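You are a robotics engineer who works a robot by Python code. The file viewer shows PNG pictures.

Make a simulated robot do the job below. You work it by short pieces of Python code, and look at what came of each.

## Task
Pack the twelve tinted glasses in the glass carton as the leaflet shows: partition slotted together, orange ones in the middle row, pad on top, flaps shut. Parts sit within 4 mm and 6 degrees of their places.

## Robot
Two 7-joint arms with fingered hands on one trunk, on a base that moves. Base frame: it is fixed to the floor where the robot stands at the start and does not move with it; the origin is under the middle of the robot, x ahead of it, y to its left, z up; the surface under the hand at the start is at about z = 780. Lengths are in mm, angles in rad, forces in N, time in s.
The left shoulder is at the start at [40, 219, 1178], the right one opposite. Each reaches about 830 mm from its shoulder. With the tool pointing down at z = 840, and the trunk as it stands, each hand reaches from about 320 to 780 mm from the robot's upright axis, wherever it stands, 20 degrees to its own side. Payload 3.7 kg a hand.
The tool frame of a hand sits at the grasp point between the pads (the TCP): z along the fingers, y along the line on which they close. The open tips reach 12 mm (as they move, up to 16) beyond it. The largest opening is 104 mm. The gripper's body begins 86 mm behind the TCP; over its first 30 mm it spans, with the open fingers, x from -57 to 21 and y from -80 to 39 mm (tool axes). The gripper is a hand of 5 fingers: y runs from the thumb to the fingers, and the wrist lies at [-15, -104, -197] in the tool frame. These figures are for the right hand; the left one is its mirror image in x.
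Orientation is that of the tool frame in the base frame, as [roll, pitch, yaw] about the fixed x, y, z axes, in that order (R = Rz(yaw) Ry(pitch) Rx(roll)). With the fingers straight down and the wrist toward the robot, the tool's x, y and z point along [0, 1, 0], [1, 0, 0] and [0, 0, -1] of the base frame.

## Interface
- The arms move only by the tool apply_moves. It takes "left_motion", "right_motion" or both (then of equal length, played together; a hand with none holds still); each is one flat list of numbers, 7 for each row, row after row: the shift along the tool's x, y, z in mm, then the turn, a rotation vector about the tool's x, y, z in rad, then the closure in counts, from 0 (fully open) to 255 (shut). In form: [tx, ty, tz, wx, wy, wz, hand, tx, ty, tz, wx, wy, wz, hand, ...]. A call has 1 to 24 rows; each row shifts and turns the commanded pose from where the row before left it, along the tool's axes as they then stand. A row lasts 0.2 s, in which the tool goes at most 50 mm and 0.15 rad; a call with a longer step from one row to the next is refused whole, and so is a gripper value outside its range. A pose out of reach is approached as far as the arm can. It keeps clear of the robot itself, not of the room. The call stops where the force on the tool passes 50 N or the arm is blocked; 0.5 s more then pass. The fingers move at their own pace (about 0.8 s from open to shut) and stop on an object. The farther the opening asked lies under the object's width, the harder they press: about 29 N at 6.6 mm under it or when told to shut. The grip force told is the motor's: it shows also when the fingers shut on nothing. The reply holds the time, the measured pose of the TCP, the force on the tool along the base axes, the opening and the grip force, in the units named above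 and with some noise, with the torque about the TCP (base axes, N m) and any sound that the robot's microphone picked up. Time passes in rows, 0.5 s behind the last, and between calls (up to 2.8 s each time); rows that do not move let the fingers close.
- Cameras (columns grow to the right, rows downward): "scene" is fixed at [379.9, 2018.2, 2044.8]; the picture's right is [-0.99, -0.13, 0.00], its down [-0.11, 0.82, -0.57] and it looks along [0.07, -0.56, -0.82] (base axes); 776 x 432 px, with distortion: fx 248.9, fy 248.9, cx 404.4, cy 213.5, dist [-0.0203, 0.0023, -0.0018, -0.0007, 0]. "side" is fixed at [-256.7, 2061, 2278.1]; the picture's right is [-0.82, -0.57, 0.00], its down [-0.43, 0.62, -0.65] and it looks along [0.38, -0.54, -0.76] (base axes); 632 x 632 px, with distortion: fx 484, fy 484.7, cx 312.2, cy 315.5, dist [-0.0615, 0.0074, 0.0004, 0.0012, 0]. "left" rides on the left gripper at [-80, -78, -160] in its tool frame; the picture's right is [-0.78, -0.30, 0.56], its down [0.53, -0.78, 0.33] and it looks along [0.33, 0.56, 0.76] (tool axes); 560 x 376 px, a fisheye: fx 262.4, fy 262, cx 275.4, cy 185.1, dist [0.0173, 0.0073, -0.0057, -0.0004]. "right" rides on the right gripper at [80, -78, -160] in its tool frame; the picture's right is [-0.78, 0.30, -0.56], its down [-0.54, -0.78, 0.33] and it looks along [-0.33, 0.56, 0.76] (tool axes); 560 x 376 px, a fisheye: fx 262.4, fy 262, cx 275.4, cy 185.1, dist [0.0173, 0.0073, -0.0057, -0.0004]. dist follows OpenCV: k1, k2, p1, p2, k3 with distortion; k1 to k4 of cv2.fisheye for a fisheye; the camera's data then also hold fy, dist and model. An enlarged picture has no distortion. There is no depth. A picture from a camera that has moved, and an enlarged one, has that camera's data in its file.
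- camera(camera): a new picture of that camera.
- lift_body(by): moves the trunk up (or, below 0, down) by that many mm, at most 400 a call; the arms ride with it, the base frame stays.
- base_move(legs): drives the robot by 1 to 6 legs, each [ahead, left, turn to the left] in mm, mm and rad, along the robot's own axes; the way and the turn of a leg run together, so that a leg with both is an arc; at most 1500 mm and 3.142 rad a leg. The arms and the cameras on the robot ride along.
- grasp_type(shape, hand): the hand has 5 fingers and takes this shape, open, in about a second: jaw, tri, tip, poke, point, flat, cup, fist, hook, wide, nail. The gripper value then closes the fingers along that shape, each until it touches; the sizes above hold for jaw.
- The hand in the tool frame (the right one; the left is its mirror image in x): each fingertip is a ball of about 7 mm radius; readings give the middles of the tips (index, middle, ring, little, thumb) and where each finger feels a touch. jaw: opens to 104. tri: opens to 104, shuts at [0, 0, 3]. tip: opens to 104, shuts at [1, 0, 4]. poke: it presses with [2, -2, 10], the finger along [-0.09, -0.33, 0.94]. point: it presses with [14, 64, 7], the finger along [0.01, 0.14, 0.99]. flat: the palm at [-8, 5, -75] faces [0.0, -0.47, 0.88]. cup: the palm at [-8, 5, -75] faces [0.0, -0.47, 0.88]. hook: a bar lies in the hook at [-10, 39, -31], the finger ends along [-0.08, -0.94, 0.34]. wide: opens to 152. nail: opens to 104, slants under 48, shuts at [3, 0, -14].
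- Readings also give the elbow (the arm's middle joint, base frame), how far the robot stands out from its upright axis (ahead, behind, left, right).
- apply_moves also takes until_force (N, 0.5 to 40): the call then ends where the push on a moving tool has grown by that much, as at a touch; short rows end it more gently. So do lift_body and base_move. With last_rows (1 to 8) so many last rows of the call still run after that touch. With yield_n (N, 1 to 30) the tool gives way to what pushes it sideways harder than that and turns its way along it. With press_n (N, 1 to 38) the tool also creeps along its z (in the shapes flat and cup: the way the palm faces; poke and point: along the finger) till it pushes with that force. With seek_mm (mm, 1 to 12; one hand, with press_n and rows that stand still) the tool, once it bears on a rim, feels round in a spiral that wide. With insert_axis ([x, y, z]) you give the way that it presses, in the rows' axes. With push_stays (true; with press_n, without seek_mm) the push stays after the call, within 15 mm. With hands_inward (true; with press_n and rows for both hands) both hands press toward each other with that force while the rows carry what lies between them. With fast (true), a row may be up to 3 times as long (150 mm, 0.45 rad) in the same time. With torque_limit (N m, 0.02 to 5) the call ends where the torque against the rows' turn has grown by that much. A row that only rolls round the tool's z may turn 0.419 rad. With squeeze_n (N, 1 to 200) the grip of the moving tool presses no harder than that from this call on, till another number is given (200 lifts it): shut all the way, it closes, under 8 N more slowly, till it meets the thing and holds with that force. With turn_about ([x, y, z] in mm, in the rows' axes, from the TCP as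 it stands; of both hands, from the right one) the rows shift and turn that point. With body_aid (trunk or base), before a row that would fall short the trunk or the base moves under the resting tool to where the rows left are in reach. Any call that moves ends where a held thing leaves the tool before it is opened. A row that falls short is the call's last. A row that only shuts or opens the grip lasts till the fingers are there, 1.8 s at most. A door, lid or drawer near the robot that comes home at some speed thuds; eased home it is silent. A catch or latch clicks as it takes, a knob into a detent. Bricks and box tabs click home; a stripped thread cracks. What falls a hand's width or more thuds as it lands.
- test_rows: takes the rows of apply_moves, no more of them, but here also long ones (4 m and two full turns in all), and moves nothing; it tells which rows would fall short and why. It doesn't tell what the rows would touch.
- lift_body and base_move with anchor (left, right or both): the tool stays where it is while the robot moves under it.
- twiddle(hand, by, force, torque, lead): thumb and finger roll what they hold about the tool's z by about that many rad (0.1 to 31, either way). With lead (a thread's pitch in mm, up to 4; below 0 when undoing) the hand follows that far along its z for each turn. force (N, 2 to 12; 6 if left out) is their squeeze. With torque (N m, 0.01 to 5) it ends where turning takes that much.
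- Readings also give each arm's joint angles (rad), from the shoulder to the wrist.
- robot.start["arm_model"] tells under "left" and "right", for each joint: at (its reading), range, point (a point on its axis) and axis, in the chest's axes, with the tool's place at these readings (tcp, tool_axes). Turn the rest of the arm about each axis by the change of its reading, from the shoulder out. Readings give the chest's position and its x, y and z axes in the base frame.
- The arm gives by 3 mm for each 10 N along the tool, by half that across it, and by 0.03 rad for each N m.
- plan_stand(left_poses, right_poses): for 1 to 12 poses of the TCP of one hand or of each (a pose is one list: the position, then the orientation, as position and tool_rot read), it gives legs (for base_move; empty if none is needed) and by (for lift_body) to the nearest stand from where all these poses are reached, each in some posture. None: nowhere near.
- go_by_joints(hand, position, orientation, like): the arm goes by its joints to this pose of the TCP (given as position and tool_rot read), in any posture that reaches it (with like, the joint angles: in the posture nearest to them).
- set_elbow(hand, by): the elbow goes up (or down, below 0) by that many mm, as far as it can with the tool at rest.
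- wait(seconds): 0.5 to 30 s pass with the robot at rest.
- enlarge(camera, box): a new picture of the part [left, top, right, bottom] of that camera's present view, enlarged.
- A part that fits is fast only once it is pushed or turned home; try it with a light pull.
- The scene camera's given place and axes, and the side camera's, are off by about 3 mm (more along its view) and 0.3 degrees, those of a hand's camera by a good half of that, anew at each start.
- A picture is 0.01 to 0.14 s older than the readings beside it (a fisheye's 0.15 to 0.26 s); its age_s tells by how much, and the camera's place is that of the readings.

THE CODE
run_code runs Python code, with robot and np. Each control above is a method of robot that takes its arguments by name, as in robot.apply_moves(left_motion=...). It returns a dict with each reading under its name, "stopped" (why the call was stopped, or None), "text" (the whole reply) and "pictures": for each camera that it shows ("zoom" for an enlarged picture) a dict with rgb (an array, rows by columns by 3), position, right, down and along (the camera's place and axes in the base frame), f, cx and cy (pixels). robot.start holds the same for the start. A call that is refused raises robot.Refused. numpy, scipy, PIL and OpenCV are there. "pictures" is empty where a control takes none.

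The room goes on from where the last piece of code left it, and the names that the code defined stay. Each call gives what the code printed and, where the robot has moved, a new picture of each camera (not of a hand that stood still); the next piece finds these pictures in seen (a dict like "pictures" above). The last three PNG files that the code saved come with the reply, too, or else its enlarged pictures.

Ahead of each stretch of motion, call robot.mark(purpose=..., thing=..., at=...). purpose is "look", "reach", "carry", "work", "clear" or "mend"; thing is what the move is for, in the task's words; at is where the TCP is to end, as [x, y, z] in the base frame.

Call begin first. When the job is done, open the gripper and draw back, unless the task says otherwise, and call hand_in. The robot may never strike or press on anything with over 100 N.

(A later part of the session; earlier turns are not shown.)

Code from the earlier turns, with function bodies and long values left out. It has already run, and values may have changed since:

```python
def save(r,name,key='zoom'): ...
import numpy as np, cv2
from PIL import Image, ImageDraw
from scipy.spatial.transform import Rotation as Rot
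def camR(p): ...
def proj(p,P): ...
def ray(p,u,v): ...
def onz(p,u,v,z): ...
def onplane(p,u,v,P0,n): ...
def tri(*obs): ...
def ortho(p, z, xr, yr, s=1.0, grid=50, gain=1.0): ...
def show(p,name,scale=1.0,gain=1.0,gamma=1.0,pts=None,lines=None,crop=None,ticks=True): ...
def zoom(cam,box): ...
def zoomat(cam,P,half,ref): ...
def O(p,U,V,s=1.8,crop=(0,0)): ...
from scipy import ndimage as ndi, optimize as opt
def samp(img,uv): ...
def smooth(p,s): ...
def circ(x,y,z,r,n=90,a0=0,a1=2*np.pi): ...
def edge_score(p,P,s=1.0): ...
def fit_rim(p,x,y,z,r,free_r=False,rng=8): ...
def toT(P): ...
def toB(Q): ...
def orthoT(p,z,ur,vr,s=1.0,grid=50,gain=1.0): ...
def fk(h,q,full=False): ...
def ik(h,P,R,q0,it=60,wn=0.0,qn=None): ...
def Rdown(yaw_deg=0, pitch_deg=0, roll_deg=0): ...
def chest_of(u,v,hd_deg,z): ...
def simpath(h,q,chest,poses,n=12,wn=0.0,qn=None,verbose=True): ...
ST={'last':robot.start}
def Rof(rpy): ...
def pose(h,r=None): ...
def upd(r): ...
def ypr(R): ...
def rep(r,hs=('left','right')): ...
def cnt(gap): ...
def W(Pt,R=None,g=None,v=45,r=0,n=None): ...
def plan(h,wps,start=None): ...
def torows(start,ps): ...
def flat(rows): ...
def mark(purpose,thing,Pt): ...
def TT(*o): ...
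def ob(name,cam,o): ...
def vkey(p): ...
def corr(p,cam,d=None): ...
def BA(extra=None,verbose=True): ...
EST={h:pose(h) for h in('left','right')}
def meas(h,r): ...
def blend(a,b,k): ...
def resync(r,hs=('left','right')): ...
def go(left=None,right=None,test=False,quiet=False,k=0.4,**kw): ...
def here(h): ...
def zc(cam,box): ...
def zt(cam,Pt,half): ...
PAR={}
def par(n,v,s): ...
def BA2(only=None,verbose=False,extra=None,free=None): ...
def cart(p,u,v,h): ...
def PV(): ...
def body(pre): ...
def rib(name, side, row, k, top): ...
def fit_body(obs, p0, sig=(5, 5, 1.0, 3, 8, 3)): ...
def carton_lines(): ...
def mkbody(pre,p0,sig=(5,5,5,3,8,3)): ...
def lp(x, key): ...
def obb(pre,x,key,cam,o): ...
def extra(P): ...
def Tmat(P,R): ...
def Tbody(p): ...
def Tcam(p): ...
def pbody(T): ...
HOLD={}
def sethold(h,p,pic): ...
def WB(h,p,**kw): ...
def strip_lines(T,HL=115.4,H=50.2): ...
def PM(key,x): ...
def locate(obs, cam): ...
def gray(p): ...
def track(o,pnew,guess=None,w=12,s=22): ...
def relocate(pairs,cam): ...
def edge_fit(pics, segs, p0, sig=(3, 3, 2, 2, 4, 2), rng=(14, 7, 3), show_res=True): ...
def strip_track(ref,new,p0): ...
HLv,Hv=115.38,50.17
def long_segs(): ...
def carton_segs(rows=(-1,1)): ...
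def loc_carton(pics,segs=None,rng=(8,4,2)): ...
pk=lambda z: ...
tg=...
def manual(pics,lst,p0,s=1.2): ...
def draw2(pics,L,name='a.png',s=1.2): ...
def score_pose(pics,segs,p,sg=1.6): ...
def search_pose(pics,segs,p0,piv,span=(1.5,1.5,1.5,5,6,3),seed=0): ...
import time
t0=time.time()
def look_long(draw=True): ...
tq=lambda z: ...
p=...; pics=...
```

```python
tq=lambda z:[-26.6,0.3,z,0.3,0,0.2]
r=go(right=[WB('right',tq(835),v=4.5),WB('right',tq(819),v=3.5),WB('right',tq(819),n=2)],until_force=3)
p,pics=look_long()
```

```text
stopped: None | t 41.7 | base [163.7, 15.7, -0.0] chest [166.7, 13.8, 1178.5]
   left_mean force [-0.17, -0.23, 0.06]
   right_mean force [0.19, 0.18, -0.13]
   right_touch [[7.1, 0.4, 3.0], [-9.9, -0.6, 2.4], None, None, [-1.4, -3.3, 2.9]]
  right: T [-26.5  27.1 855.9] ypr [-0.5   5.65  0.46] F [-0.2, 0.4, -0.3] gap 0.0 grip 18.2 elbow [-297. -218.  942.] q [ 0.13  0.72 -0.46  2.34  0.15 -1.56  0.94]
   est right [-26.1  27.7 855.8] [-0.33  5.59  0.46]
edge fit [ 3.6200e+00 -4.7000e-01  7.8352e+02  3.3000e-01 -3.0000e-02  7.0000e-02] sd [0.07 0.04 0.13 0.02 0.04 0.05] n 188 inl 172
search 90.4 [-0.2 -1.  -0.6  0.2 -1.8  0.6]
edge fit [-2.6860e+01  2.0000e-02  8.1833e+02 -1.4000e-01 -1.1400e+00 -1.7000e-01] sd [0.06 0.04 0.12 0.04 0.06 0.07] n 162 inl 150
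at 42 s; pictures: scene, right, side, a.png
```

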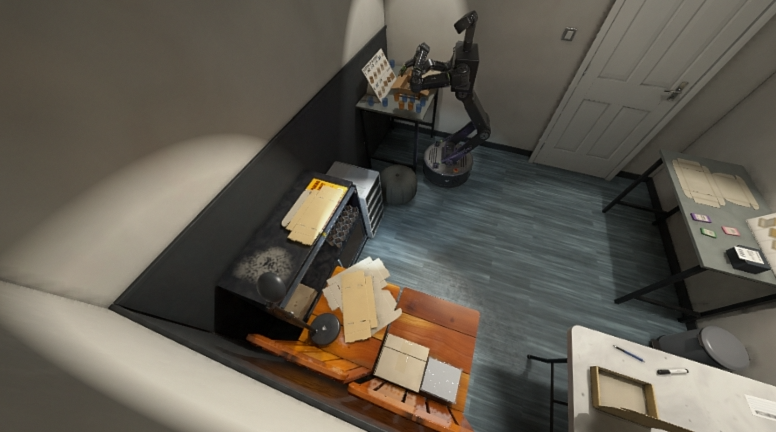

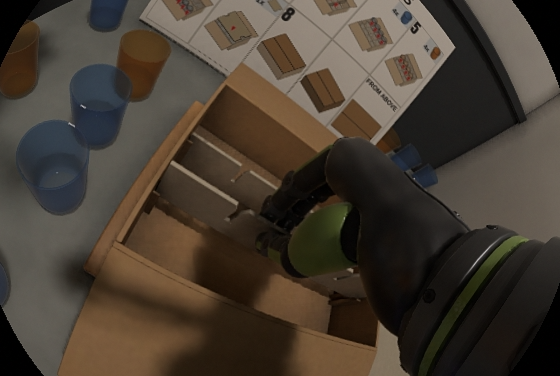

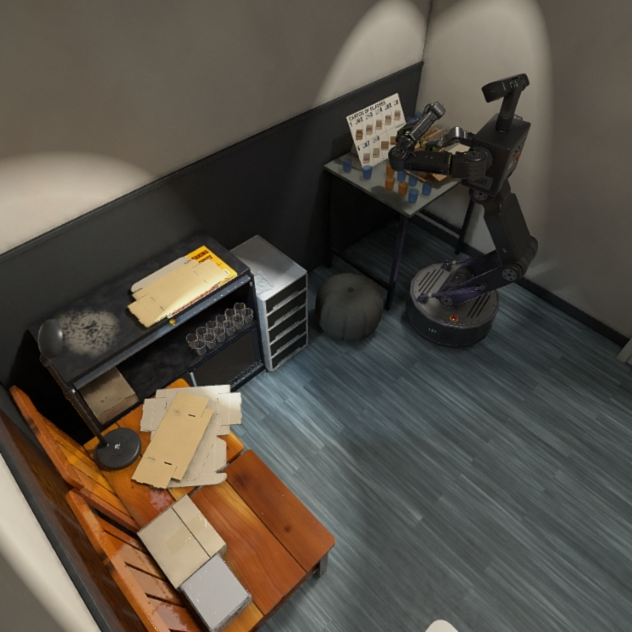

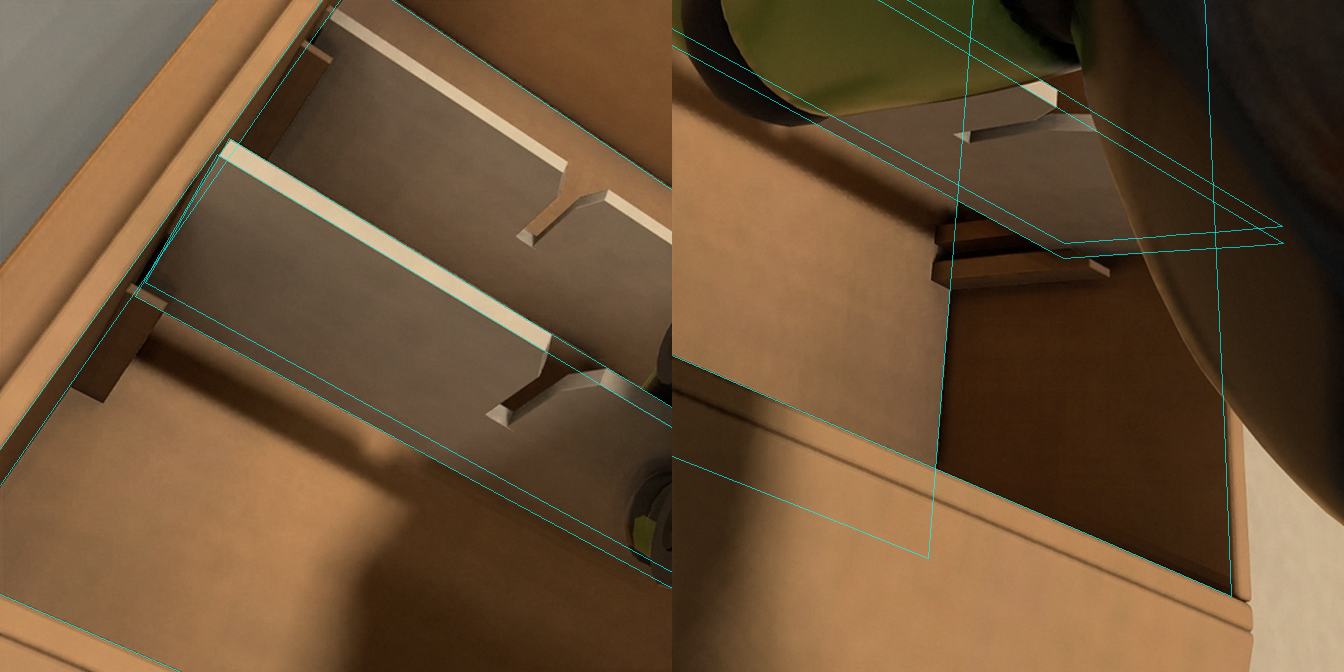

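```python
tq=lambda z:[-27.0,0.2,z,0.15,-0.3,0]
r=go(right=[WB('right',tq(792),v=5),WB('right',tq(783.5),v=2),WB('right',tq(783.5),n=2)],until_force=4)
p,pics=look_long()
if p[2]<787.5 and abs(p[5])<0.6:
    t=here('right'); mark('clear','long partition strip',[t[0],t[1],885])
    r=go(right=[W(t,g=cnt(16),n=2),W(t,n=1),W(t+[0,0,30],v=15)],quiet=True)
    RS=Rdown(1,5.5,0); mark('reach','short partition strip',[61.5,-284,827])
    r=go(right=[W([t[0],t[1],900],v=30,r=25),W([61.5,-284,900],RS,r=25),W([61.5,-284,862],v=18),W([61.5,-284,862],n=2)])
    a=zc('right',[180,160,310,290]); b=zc('right',[275,230,375,330])
    draw2([a,b],strip_lines(Tbody([61.1,-284,789,0.22,0,0]),85.7),'b.png')
```

```text
stopped: stopped in row 12 (right hand): the force on the tool changed by as much as was asked; the commanded pose now lies on the row's line, as far along as the tool got | t 44.6 | base [163.7, 15.7, -0.0] chest [166.5, 13.9, 1178.4]
   right_touch [[9.4, 0.0, 3.0], [-10.2, 0.8, 4.0], None, None, [0.7, -2.4, 2.8]]
  right: T [-25.1  28.9 822.3] ypr [-0.15  5.13  0.46] F [-0.9, 0.4, 2.6] gap 0.0 grip 18.3 elbow [-309. -224.  939.] q [ 0.09  0.72 -0.49  2.27  0.1  -1.45  0.96]
   est right [-25.1  28.9 822.3] [-0.15  5.13  0.46]
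edge fit [ 2.1300e+00 -1.4000e-01  7.8327e+02  7.9000e-01  1.0000e-02  1.1000e-01] sd [0.07 0.04 0.11 0.02 0.04 0.04] n 150 inl 136
search 93.1 [-1.   1.   0.8  0.9 -1.   1. ]
edge fit [-2.6240e+01  1.9000e+00  7.8471e+02  6.2000e-01 -1.1500e+00  8.0000e-01] sd [0.08 0.05 0.17 0.03 0.06 0.07] n 148 inl 127
at 45 s; pictures: scene, right, side, a.png
```

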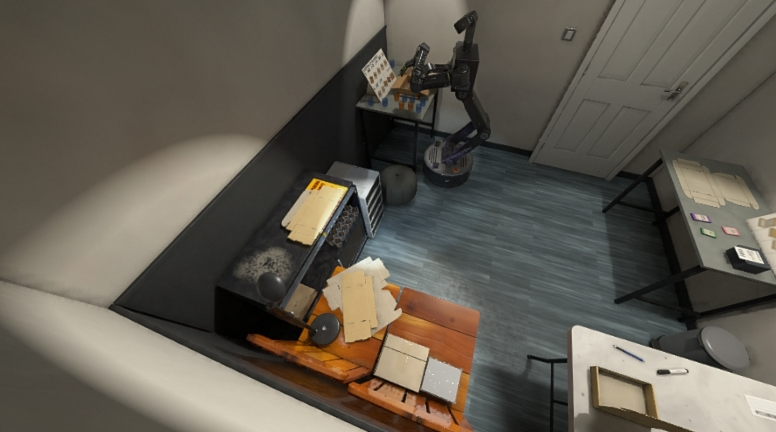

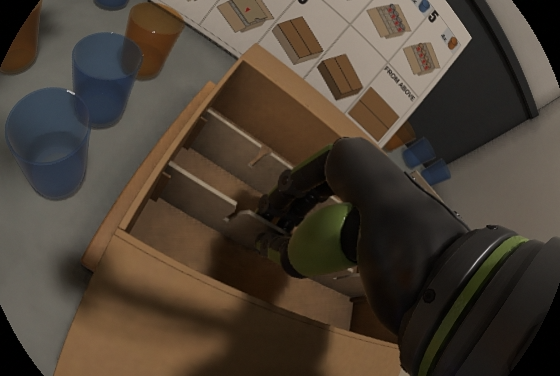

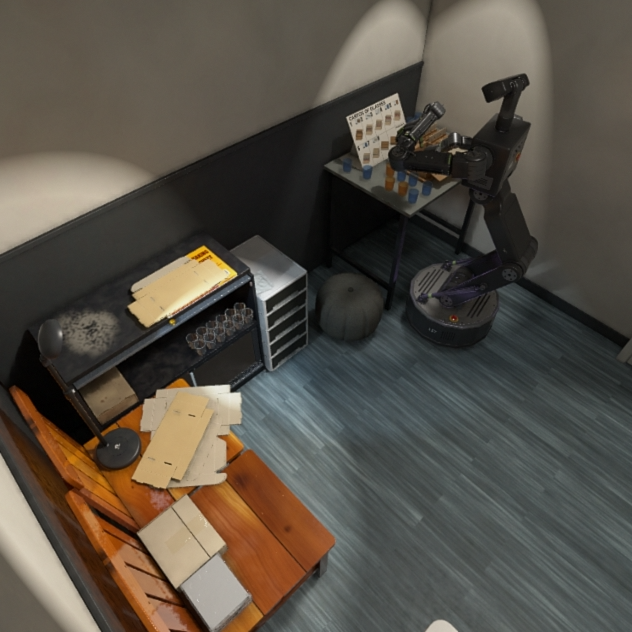

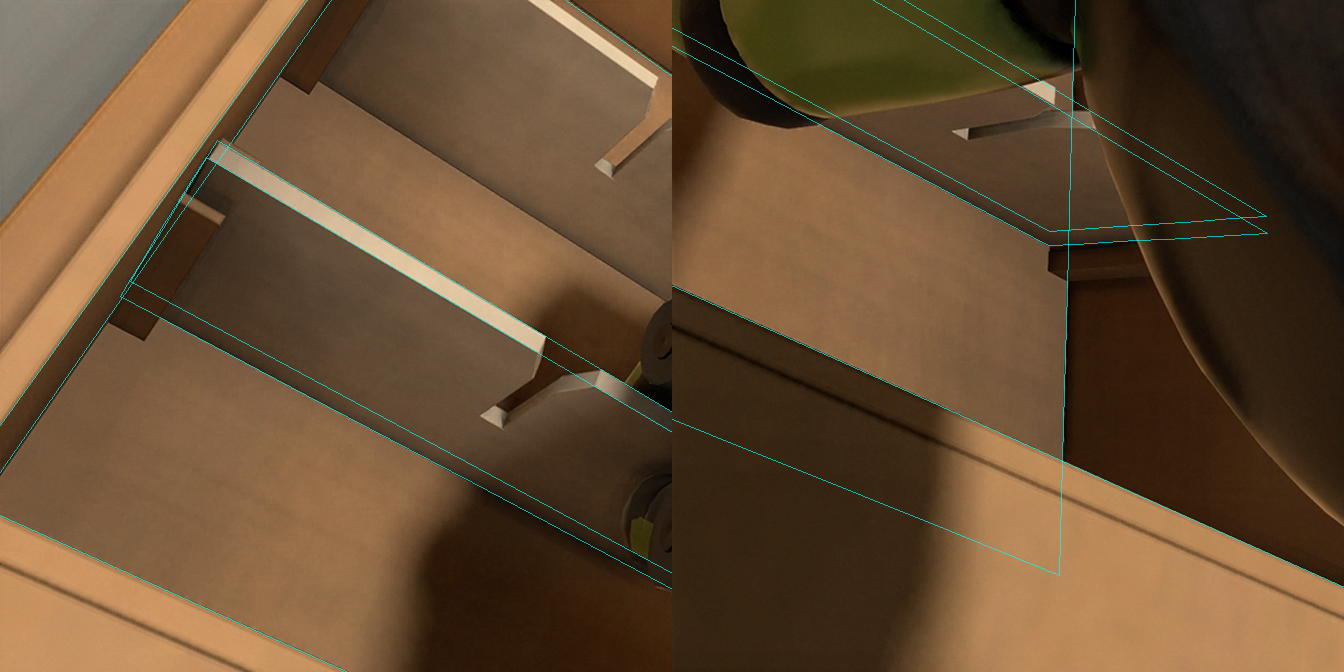

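```python
t=here('right'); mark('clear','long partition strip',[t[0],t[1],895])
r=go(right=[W(t,g=cnt(16),n=2),W(t,n=1),W(t+[0,0,30],v=15,r=1),W([t[0],t[1],895],v=25),W([t[0],t[1],895],n=2)])
raw=[zc('right',b) for b in ([125,105,275,255],[285,255,385,355],[60,200,190,330])]
pics=loc_carton(raw)
def seated_segs(H=Hv):
    S=[]
    for y0,y1 in [(HLv,63.7),(53.7,5),(-5,-53.7),(-63.7,-HLv)]: S+=[((-1.5,y0,H),(-1.5,y1,H),1),((1.5,y0,H),(1.5,y1,H),-1)]
    S+=[((-1.5,108,0),(-1.5,-108,0),0)]
    for c in(58.74,0,-58.74): S+=[((-1.5,c+2,24.4),(-1.5,c+2,43),0),((-1.5,c-2,24.4),(-1.5,c-2,43),0),((-1.5,c+5,H),(1.5,c+5,H),0),((-1.5,c-5,H),(1.5,c-5,H),0)]
    return S
pn=edge_fit(pics[:2],seated_segs(),[-27.2,0.8,785.8,.23,0,0],sig=(.5,1.5,1.5,.3,1,1),rng=(5,3,2))
pf=edge_fit(pics[:2],seated_segs(),[31.6,0.3,785.8,.23,0,0],sig=(.5,1.5,1.5,.3,1,1),rng=(5,3,2))
draw2(pics,strip_lines(Tbody(pn))+strip_lines(Tbody(pf))+carton_lines())
```

```text
stopped: None | t 48.5 | base [163.7, 15.7, -0.0] chest [166.8, 13.8, 1178.5]
   left_mean force [-0.22, 0.13, 0.17]
   right_mean force [-0.04, 0.07, 0.28]
  right: T [-25.7  28.7 895.4] ypr [-0.04  5.13  0.46] F [-0.4, -0.7, 0.2] gap 14.6 grip 0.1 elbow [-276. -216.  950.] q [ 0.24  0.72 -0.42  2.39  0.25 -1.69  0.92]
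   est right [-25.4  28.8 895.2] [-0.11  5.13  0.46]
edge fit [ 2.1000e+00 -8.0000e-02  7.8485e+02  7.8000e-01 -1.2000e-01  1.5000e-01] sd [0.06 0.04 0.06 0.02 0.04 0.04] n 320 inl 297
edge fit [-2.6790e+01  1.2700e+00  7.8549e+02  2.2000e-01 -1.6000e-01 -2.1000e-01] sd [0.14 0.26 0.39 0.08 0.07 0.18] n 203 inl 192
edge fit [ 3.1210e+01  2.2000e-01  7.8534e+02  2.5000e-01 -3.8000e-01 -1.0000e-01] sd [0.25 0.3  0.46 0.16 0.12 0.26] n 159 inl 147
at 48 s; pictures: scene, right, side, a.png
```

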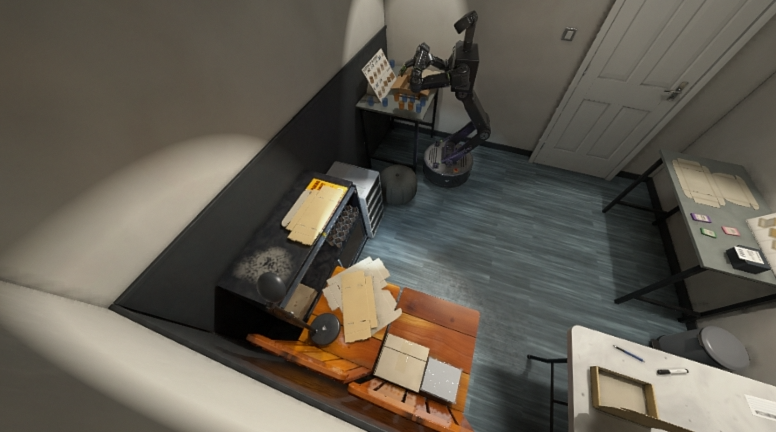

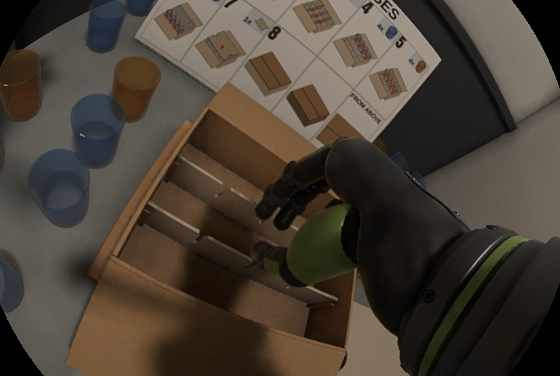

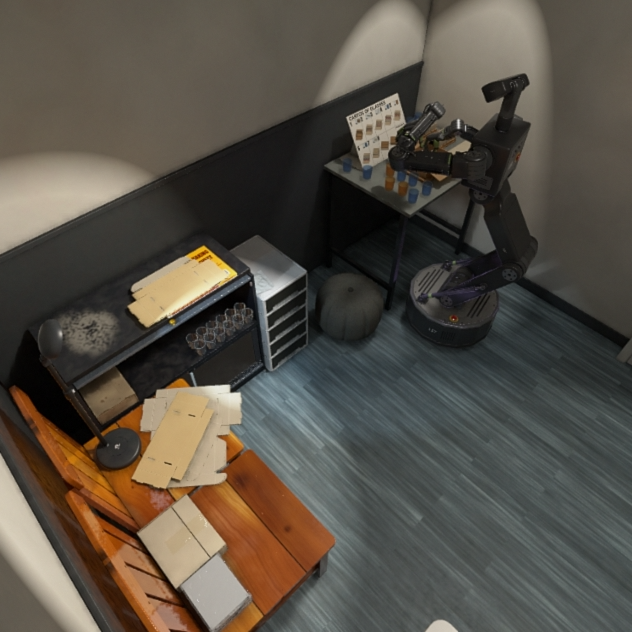

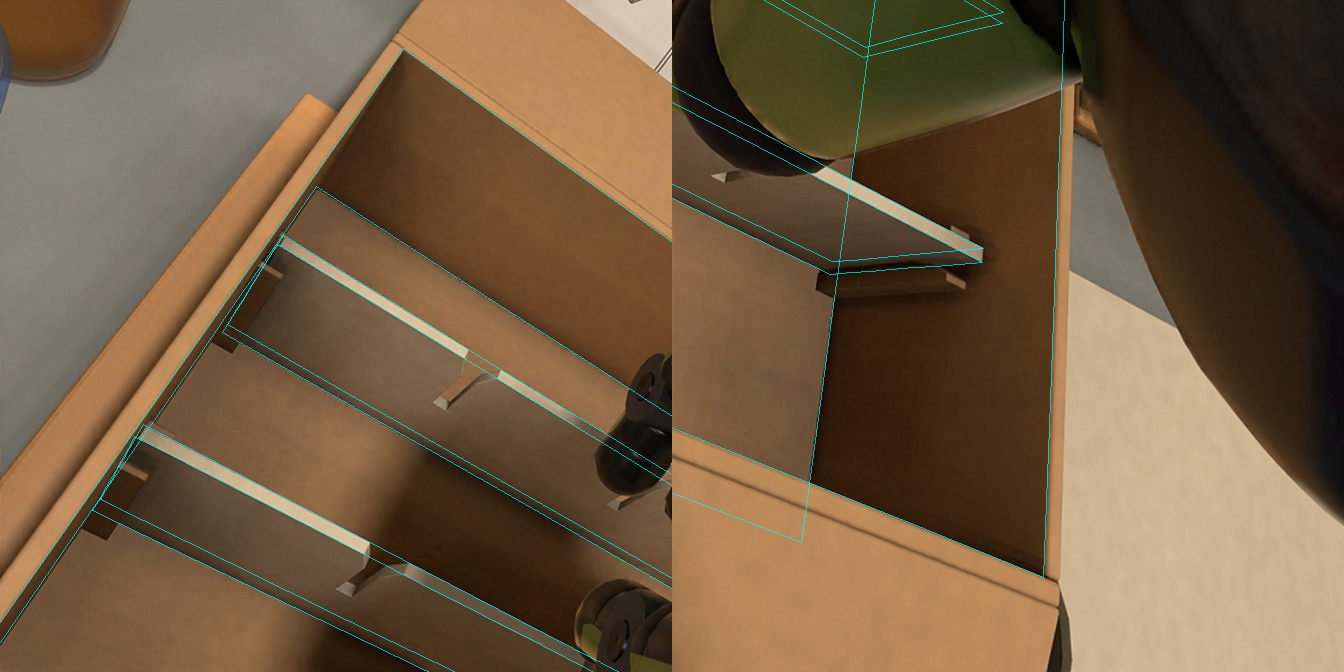

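```python
for k,v in dict(c_u=1.4,c_v=0.1,c_yaw=0.72,c_z=785.2).items(): PAR[k][0]=v
def CP(u,v,h,yaw=0,tilt=0,roll=0):
    p=PV(); return list(cart(p,u,v,h))+[p['c_yaw']+yaw,tilt,roll]
RS=Rdown(1,5.5,0); mark('reach','short partition strip',[61.5,-284,827])
r=go(right=[W([61.5,-284,895],RS,r=25),W([61.5,-284,862],v=18),W([61.5,-284,862],n=2)])
a=zc('right',[150,150,280,280]); b=zc('right',[265,215,365,315])
HSv=85.7
def short_segs(held=True):
    S=[]
    for y0,y1 in [(HSv,18),(-25,-HSv)]: S+=[((-1.5,y0,Hv),(-1.5,y1,Hv),1),((1.5,y0,Hv),(1.5,y1,Hv),0)]
    S+=[((-1.5,HSv,0 if held else 16),(-1.5,HSv,Hv),0),((-1.5,-HSv,0 if held else 16),(-1.5,-HSv,Hv),0)]
    if held: S+=[((-1.5,HSv,0),(-1.5,36,0),0),((-1.5,23,0),(-1.5,-23,0),0),((-1.5,-36,0),(-1.5,-HSv,0),0)]
    return S
pr=edge_fit([a,b],short_segs(False),[62,-284.5,788.7,0.22,0,0],sig=(2,2,.7,.3,.5,.1),rng=(8,4,2))
draw2([a,b],strip_lines(Tbody(pr),HSv))
```

```text
stopped: None | t 51.2 | base [163.7, 15.7, -0.0] chest [165.7, 12.1, 1179.1]
   left_mean force [-0.56, 0.29, 0.1]
   right_mean force [0.08, 0.18, -0.05]
  right: T [  61.7 -283.2  860.8] ypr [ 0.64  5.71 -0.06] F [0.6, -0.2, 0.1] gap 14.6 grip 0.0 elbow [-355. -322. 1055.] q [-0.36  1.14  0.36  1.67  1.04 -0.84  0.18]
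   est right [  61.6 -283.7  861.5] [ 0.86  5.58 -0.02]
edge fit [ 6.1130e+01 -2.8386e+02  7.8790e+02  3.8000e-01 -1.5000e-01  2.0000e-02] sd [0.25 0.1  0.36 0.08 0.32 0.1 ] n 69 inl 64
at 51 s; pictures: scene, right, side, a.png
```

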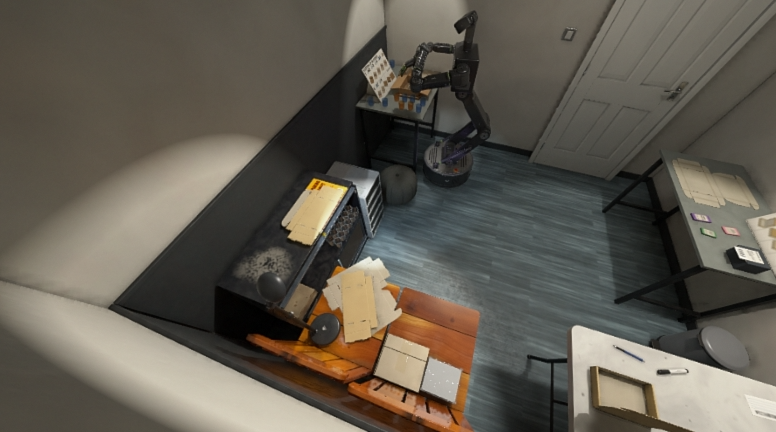

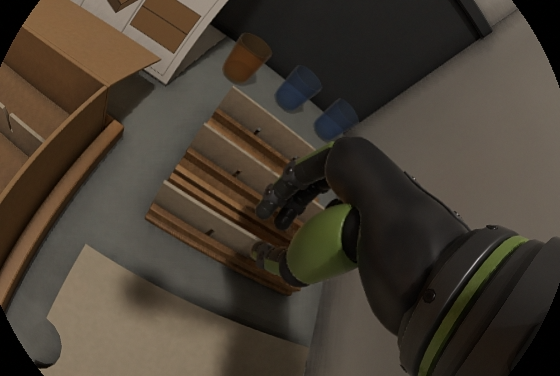

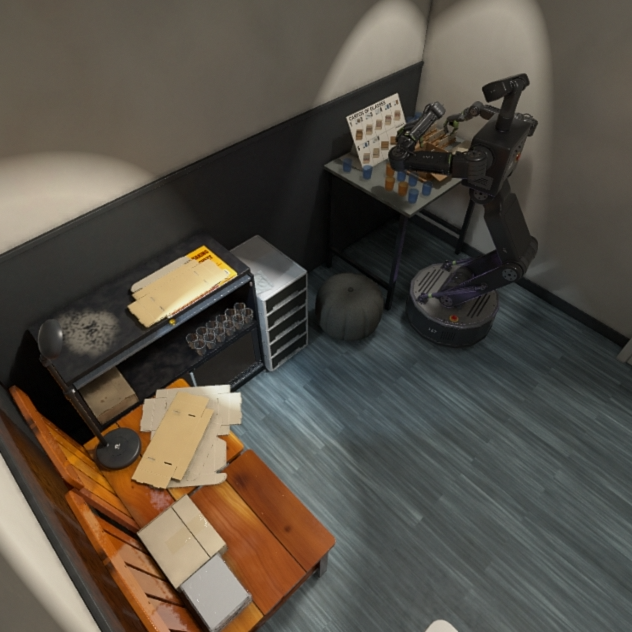

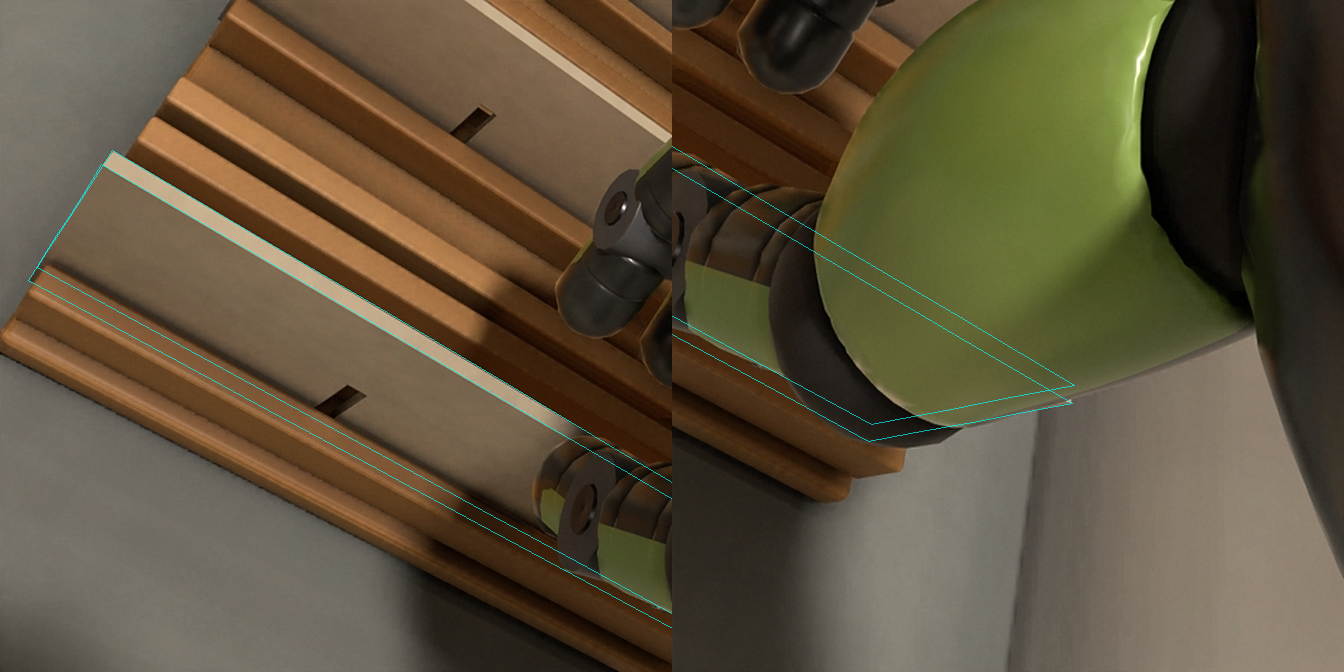

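```python
def pick_short(pr,dv=4):
    t=[pr[0]+0.3,pr[1]+dv,827]
    r=go(right=[W(t,RS,v=12)],until_force=5,quiet=True)
    if r['stopped']: rep(r,('right',)); return None
    r=go(right=[W(t,g=255,n=2),W(t,n=2)],squeeze_n=18)
    HOLD['right']=np.linalg.inv(Tmat(*EST['right']))@Tbody([pr[0],pr[1],788.7,pr[3],0,0])
    HOLD['rightc']=np.linalg.inv(Tcam(corr(r['pictures']['right'],'right')))@Tbody([pr[0],pr[1],788.7,pr[3],0,0])
    return t
def carry_short(t,vs):
    ts=lambda h,yaw=90.0:CP(0,vs,h,yaw)
    mark('carry','short partition strip',toT(WB('right',ts(0))['P']))
    return go(right=[W([t[0],t[1],850],v=10,r=5),W([t[0],t[1],920],v=30,r=25),WB('right',CP(0,vs-8,96,82),r=12),WB('right',ts(82,88.5),n=2,r=1),WB('right',ts(76),n=2),WB('right',ts(76),n=2)])
def carton_segs2():
    p=PV(); a,b,H,g=p['c_a'],p['c_b'],p['c_H'],p['c_g']; S=[]
    C=[(a,b,H),(a,-b,H),(-a,-b,H),(-a,b,H)]
    for i in range(4): S.append((C[i],C[(i+1)%4],1))
    for u in(-g,g):
        for y0,y1 in [(112,66),(51,8),(-8,-51),(-66,-112)]: S+=[((u-1.5,y0,Hv),(u-1.5,y1,Hv),1),((u+1.5,y0,Hv),(u+1.5,y1,Hv),-1)]
    return S
def look_short(draw=True,span=(1,1,1,3,3,2)):
    pics=loc_carton([zc('right',b) for b in ([135,135,275,275],[265,225,375,335],[60,200,200,340],[150,260,290,376],[130,50,270,190])],carton_segs2(),rng=(7,4,2))
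    p=search_pose(pics[:2],short_segs(),pbody(Tcam(pics[0])@HOLD['rightc']),(0,4,37),span=span)
    if draw: draw2(pics,strip_lines(Tbody(p),HSv)+carton_lines())
    sethold('right',p,pics[0]); c=PV(); q=pbody(np.linalg.inv(Tbody(CP(0,0,0)))@Tbody(p)); T=np.linalg.inv(Tbody(CP(0,0,0)))@Tbody(p)
    print('in carton frame',T[:3,3].round(1),Rot.from_matrix(T[:3,:3]).as_euler('ZYX',degrees=True).round(2)); return p,pics
t=pick_short(pr)
if t: 
    r=carry_short(t,59.2); p,pics=look_short(span=(2,2,2,7,7,3))
```

```text
stopped: None | t 55.2 | base [163.7, 15.7, -0.0] chest [165.9, 12.0, 1179.1]
   left_mean force [-0.16, -0.03, 0.17]
   right_mean force [0.9, -0.37, -0.14]
   right_touch [[11.1, 0.1, 3.9], [-9.0, 0.6, 3.2], None, None, [0.8, -3.6, 3.1]]
  right: T [  59.7 -279.3  827.8] ypr [1.14 5.59 0.06] F [0.8, -0.8, 0.2] gap 0.0 grip 18.1 elbow [-355. -315. 1042.] q [-0.32  1.1   0.26  1.62  1.02 -0.78  0.15]
   est right [  60.7 -279.6  827.3] [1.11 5.53 0.02]
Traceback (most recent call last):
  File "code50", line 27, in <module>
    t=pick_short(pr)
  File "code50", line 8, in pick_short
    HOLD['rightc']=np.linalg.inv(Tcam(corr(r['pictures']['right'],'right')))@Tbody([pr[0],pr[1],788.7,pr[3],0,0])
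                                           ~~~~~~~~~~~~~^^^^^^^^^
KeyError: 'right'
at 55 s; pictures: scene, right, side
```

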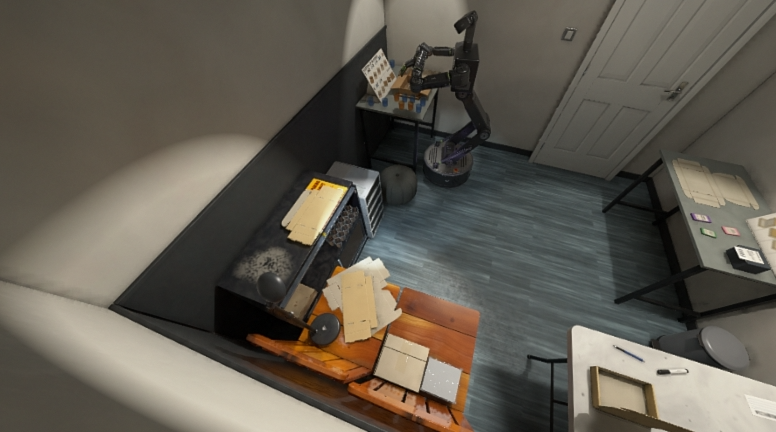

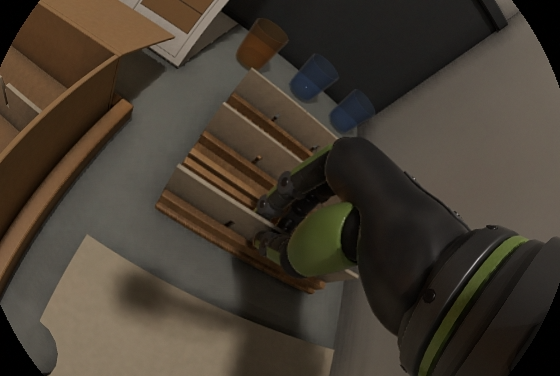

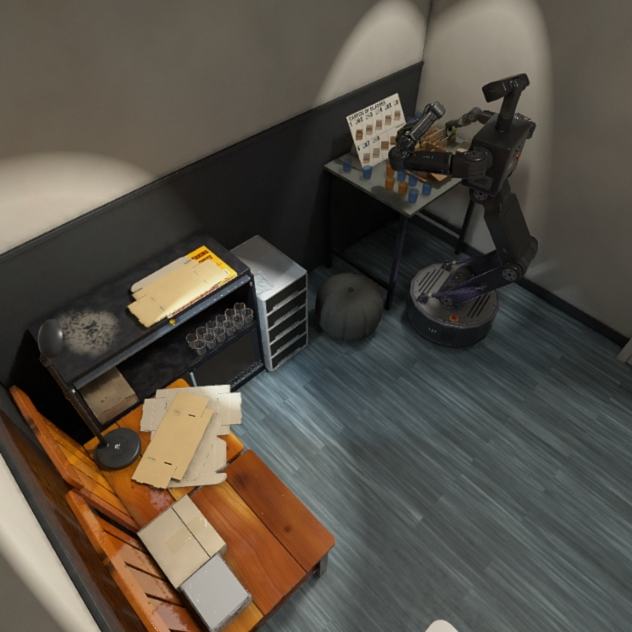

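```python
def cam(h): return corr(robot.camera(camera=h)['pictures'][h],h)
def pick_short(pr,dv=4):
    t=[pr[0]+0.3,pr[1]+dv,827]
    r=go(right=[W(t,RS,v=12)],until_force=5,quiet=True)
    if r['stopped']: rep(r,('right',)); return None
    r=go(right=[W(t,g=255,n=2),W(t,n=2)],squeeze_n=18)
    sethold('right',[pr[0],pr[1],788.7,pr[3],0,0],cam('right'))
    return t
t=[pr[0]+0.3,pr[1]+4,827]; sethold('right',[pr[0],pr[1],788.7,pr[3],0,0],cam('right'))
r=carry_short(t,59.2); p,pics=look_short(span=(2,2,2,7,7,3))
```

```text
stopped: None | t 59.9 | base [163.7, 15.7, -0.0] chest [168.1, 14.3, 1178.7]
   left_mean force [0.05, 0.01, 0.18]
   right_mean force [-0.51, -0.07, 0.03]
   right_touch [[4.4, -0.1, 4.4], [-8.0, 1.1, 2.2], None, None, [-0.3, -2.8, 2.5]]
  right: T [ -4.   59.4 899.4] ypr [91.26  5.65  0.17] F [0.2, 0.6, 0.5] gap 0.0 grip 17.9 elbow [-212. -236. 1012.] q [ 0.58  0.87 -0.5   1.8   1.6  -1.37 -0.85]
   est right [ -3.7  59.1 899.7] [9.137e+01 5.580e+00 8.000e-02]
edge fit [ 1.0000e-01 -4.6900e+00  7.9105e+02  7.1000e-01 -1.0000e-02 -3.4000e-01] sd [0.1  0.14 0.12 0.02 0.09 0.06] n 295 inl 247
search 56.8 [ 1.6 -0.5  0.7  7.   5.3  0. ]
edge fit [3.6200e+00 6.0410e+01 8.5843e+02 9.7580e+01 5.0600e+00 1.3000e-01] sd [0.1  0.2  0.34 0.13 0.14 0.16] n 56 inl 35
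in carton frame [ 3.  60.3 73.2] [96.86  5.06  0.13]
at 60 s; pictures: scene, right, side, a.png
```

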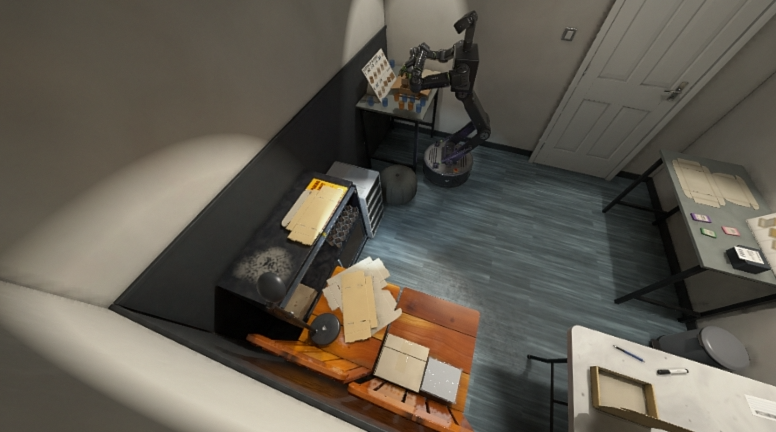

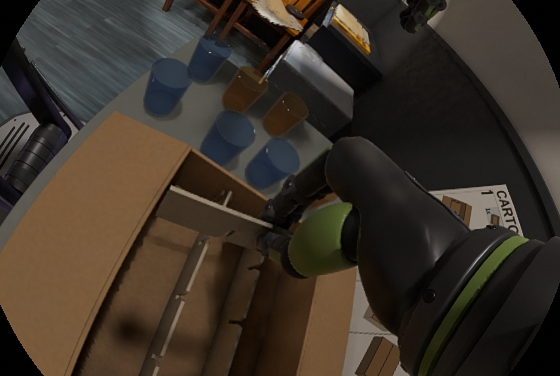

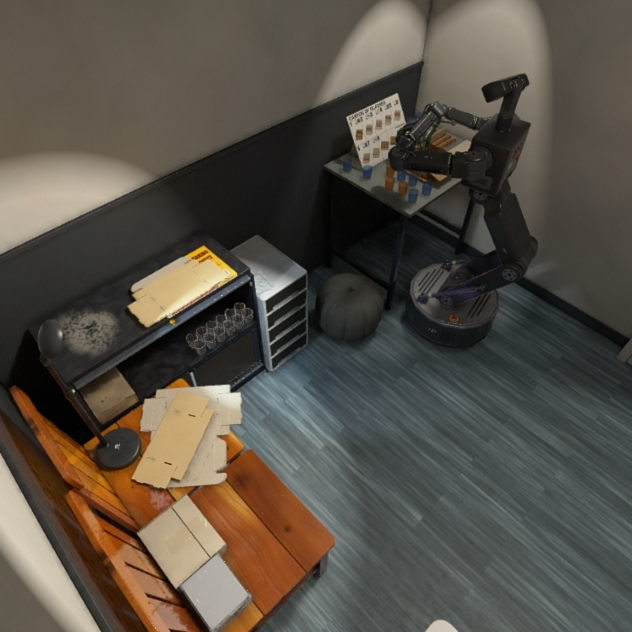

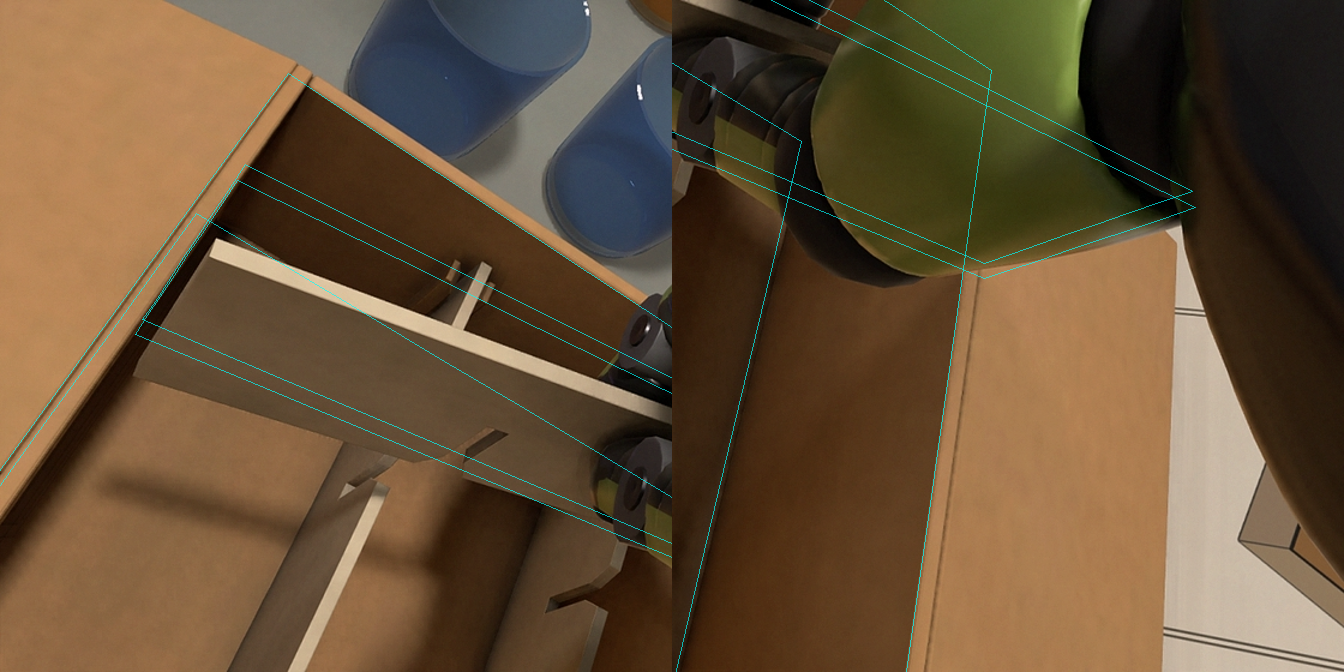

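```python
k1=zoom('right',[145,135,285,275]); k2=zoom('right',[100,230,260,376]); k3=zoom('right',[230,180,370,320])
K1,K2,K3=[corr(x,'right') for x in (k1,k2,k3)]
LL=strip_lines(Tbody(CP(-29.4,1.0,0)))+strip_lines(Tbody(CP(29.4,-0.1,0)))
show(K1,'a.png',1.8,gain=1.8,lines=carton_lines()[:1]); draw2([K2,K3],carton_lines()[:1]+LL,'b.png')
print(ST['last']['right_fingertips'])
k4=zoom('left',[430,100,560,230]); show(k4,'c.png',1.4,gain=1.6)
```

```text
[[4.6, 4.1, 4.9], [-8.3, 5.0, 3.7], [-24.6, -4.7, -64.7], [-36.7, -5.1, -71.2], [0.2, -7.6, 2.6]]
at 60 s; pictures: a.png, b.png, c.png
```

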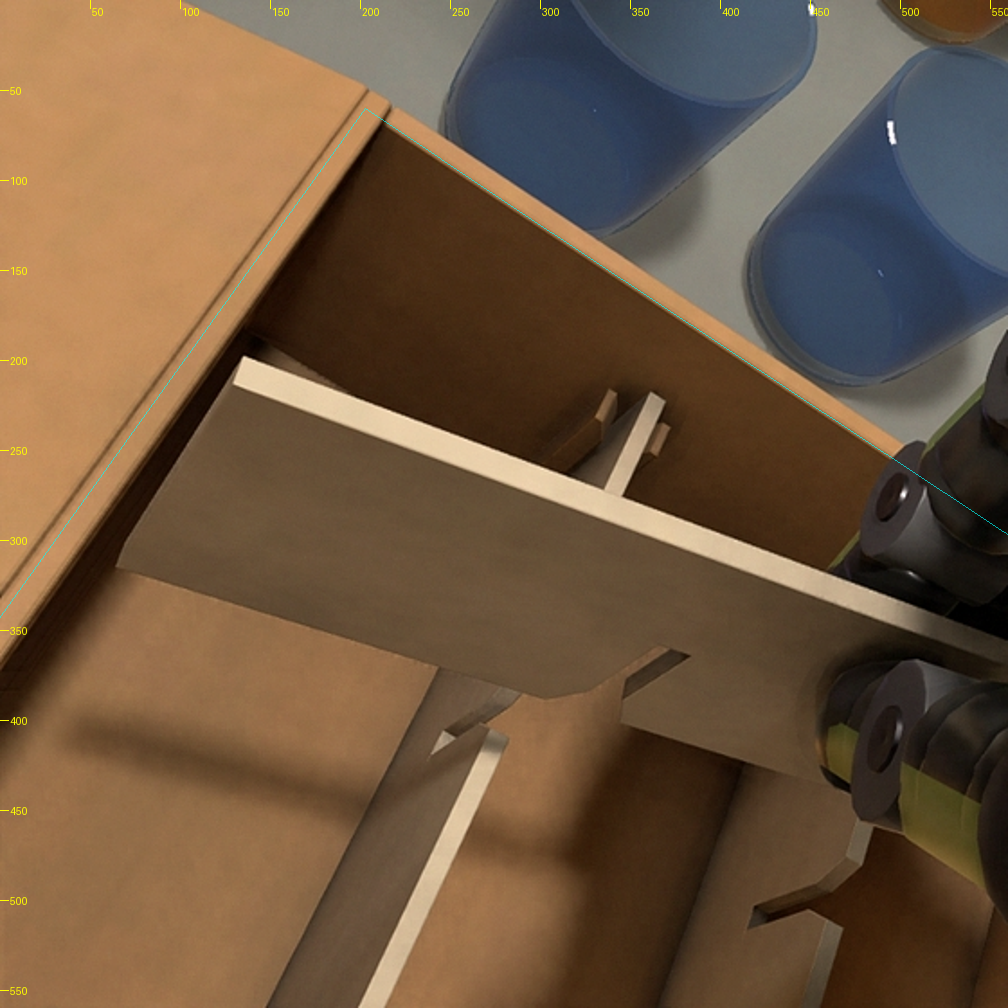

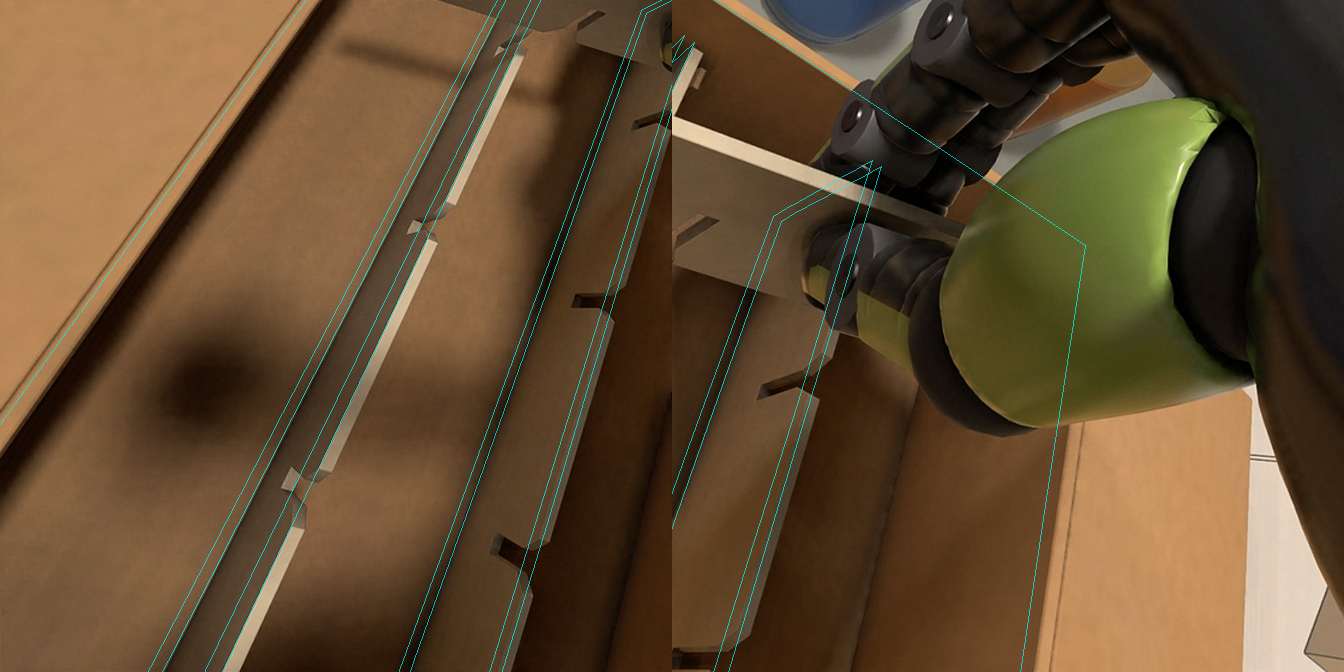

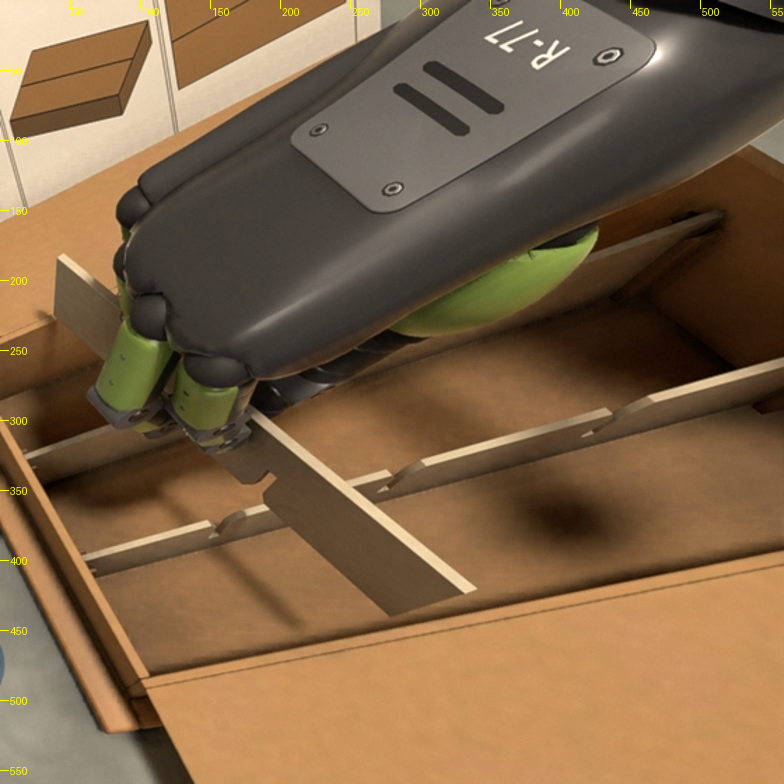

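```python
def apply_D(pics,D):
    out=[]
    for x in pics:
        y=dict(x); T=D@Tcam(x); y['position']=T[:3,3]; y['right'],y['down'],y['along']=T[:3,:3].T; out.append(y)
    return out
LASTD={}
def loc_carton2(pics,segs=None,span=6,key=None):
    segs=segs or carton_segs2(); pc=np.array(CP(0,0,0))
    s=opt.differential_evolution(lambda x:-score_pose(pics,segs,pc+np.array([*x,0,0]),2.5),[(-span,span),(-span,span),(-3,3),(-.8,.8)],popsize=10,maxiter=25,tol=1e-3,seed=1,polish=False)
    q=edge_fit(pics,segs,pc+np.array([*s.x,0,0]),sig=(2,2,1.5,.4,.15,.15),rng=(4,2.5,2),show_res=False)
    print('carton seen off by',(q-pc).round(2),'score',round(-s.fun)); LASTD[key]=q-pc
    return apply_D(pics,Tbody(pc)@np.linalg.inv(Tbody(q)))
K1,K2,K3=loc_carton2([corr(x,'right') for x in (k1,k2,k3)],key='r90')
K4,=loc_carton2([corr(k4,'left')],key='l')
ob_=[((-1.5,HSv,Hv),O(K1,233,384)),((1.5,HSv,Hv),O(K1,243,356)),((-1.5,HSv,0),O(K1,117,566),.3),((-1.5,34.4,0),O(K1,547,699),.5),((-1.5,24.4,0),O(K1,621,722),.5),((-1.5,31.4,25.8),O(K1,665,647),.5),((-1.5,27.4,25.8),O(K1,690,656),.5),
 ((0,HSv,Hv),O(K4,471,591,1.4)),((0,-HSv,Hv),O(K4,60,258,1.4)),((1.5,HSv,0),O(K4,390,616,1.4),.3)]
p,_=fit_body(ob_,CP(0,59,76,102),(8,8,4,8,8,5))
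I=[show(x,None,1.2,gain=1.8,lines=strip_lines(Tbody(p),HSv)+LL+carton_lines()[:1],ticks=False) for x in (K1,K4)]
J=Image.new('RGB',(1344,672)); J.paste(I[0],(0,0)); J.paste(I[1],(672,0)); J.save('a.png')
```

```text
carton seen off by [ 2.95  0.92 -1.81 -0.04  0.21  0.07] score 210
carton seen off by [ 1.98  0.54 -1.9   0.04 -0.17  0.38] score 163
pose [ 1.7300e+00  5.8520e+01  8.6112e+02  1.0209e+02  4.7000e-01 -2.0700e+00] sd [0.15 0.23 0.27 0.12 0.31 0.17] res [0.8 1.2 0.8 0.9 1.4 3.5 1.4 1.6 3.5 0.2]
at 60 s; pictures: a.png
```

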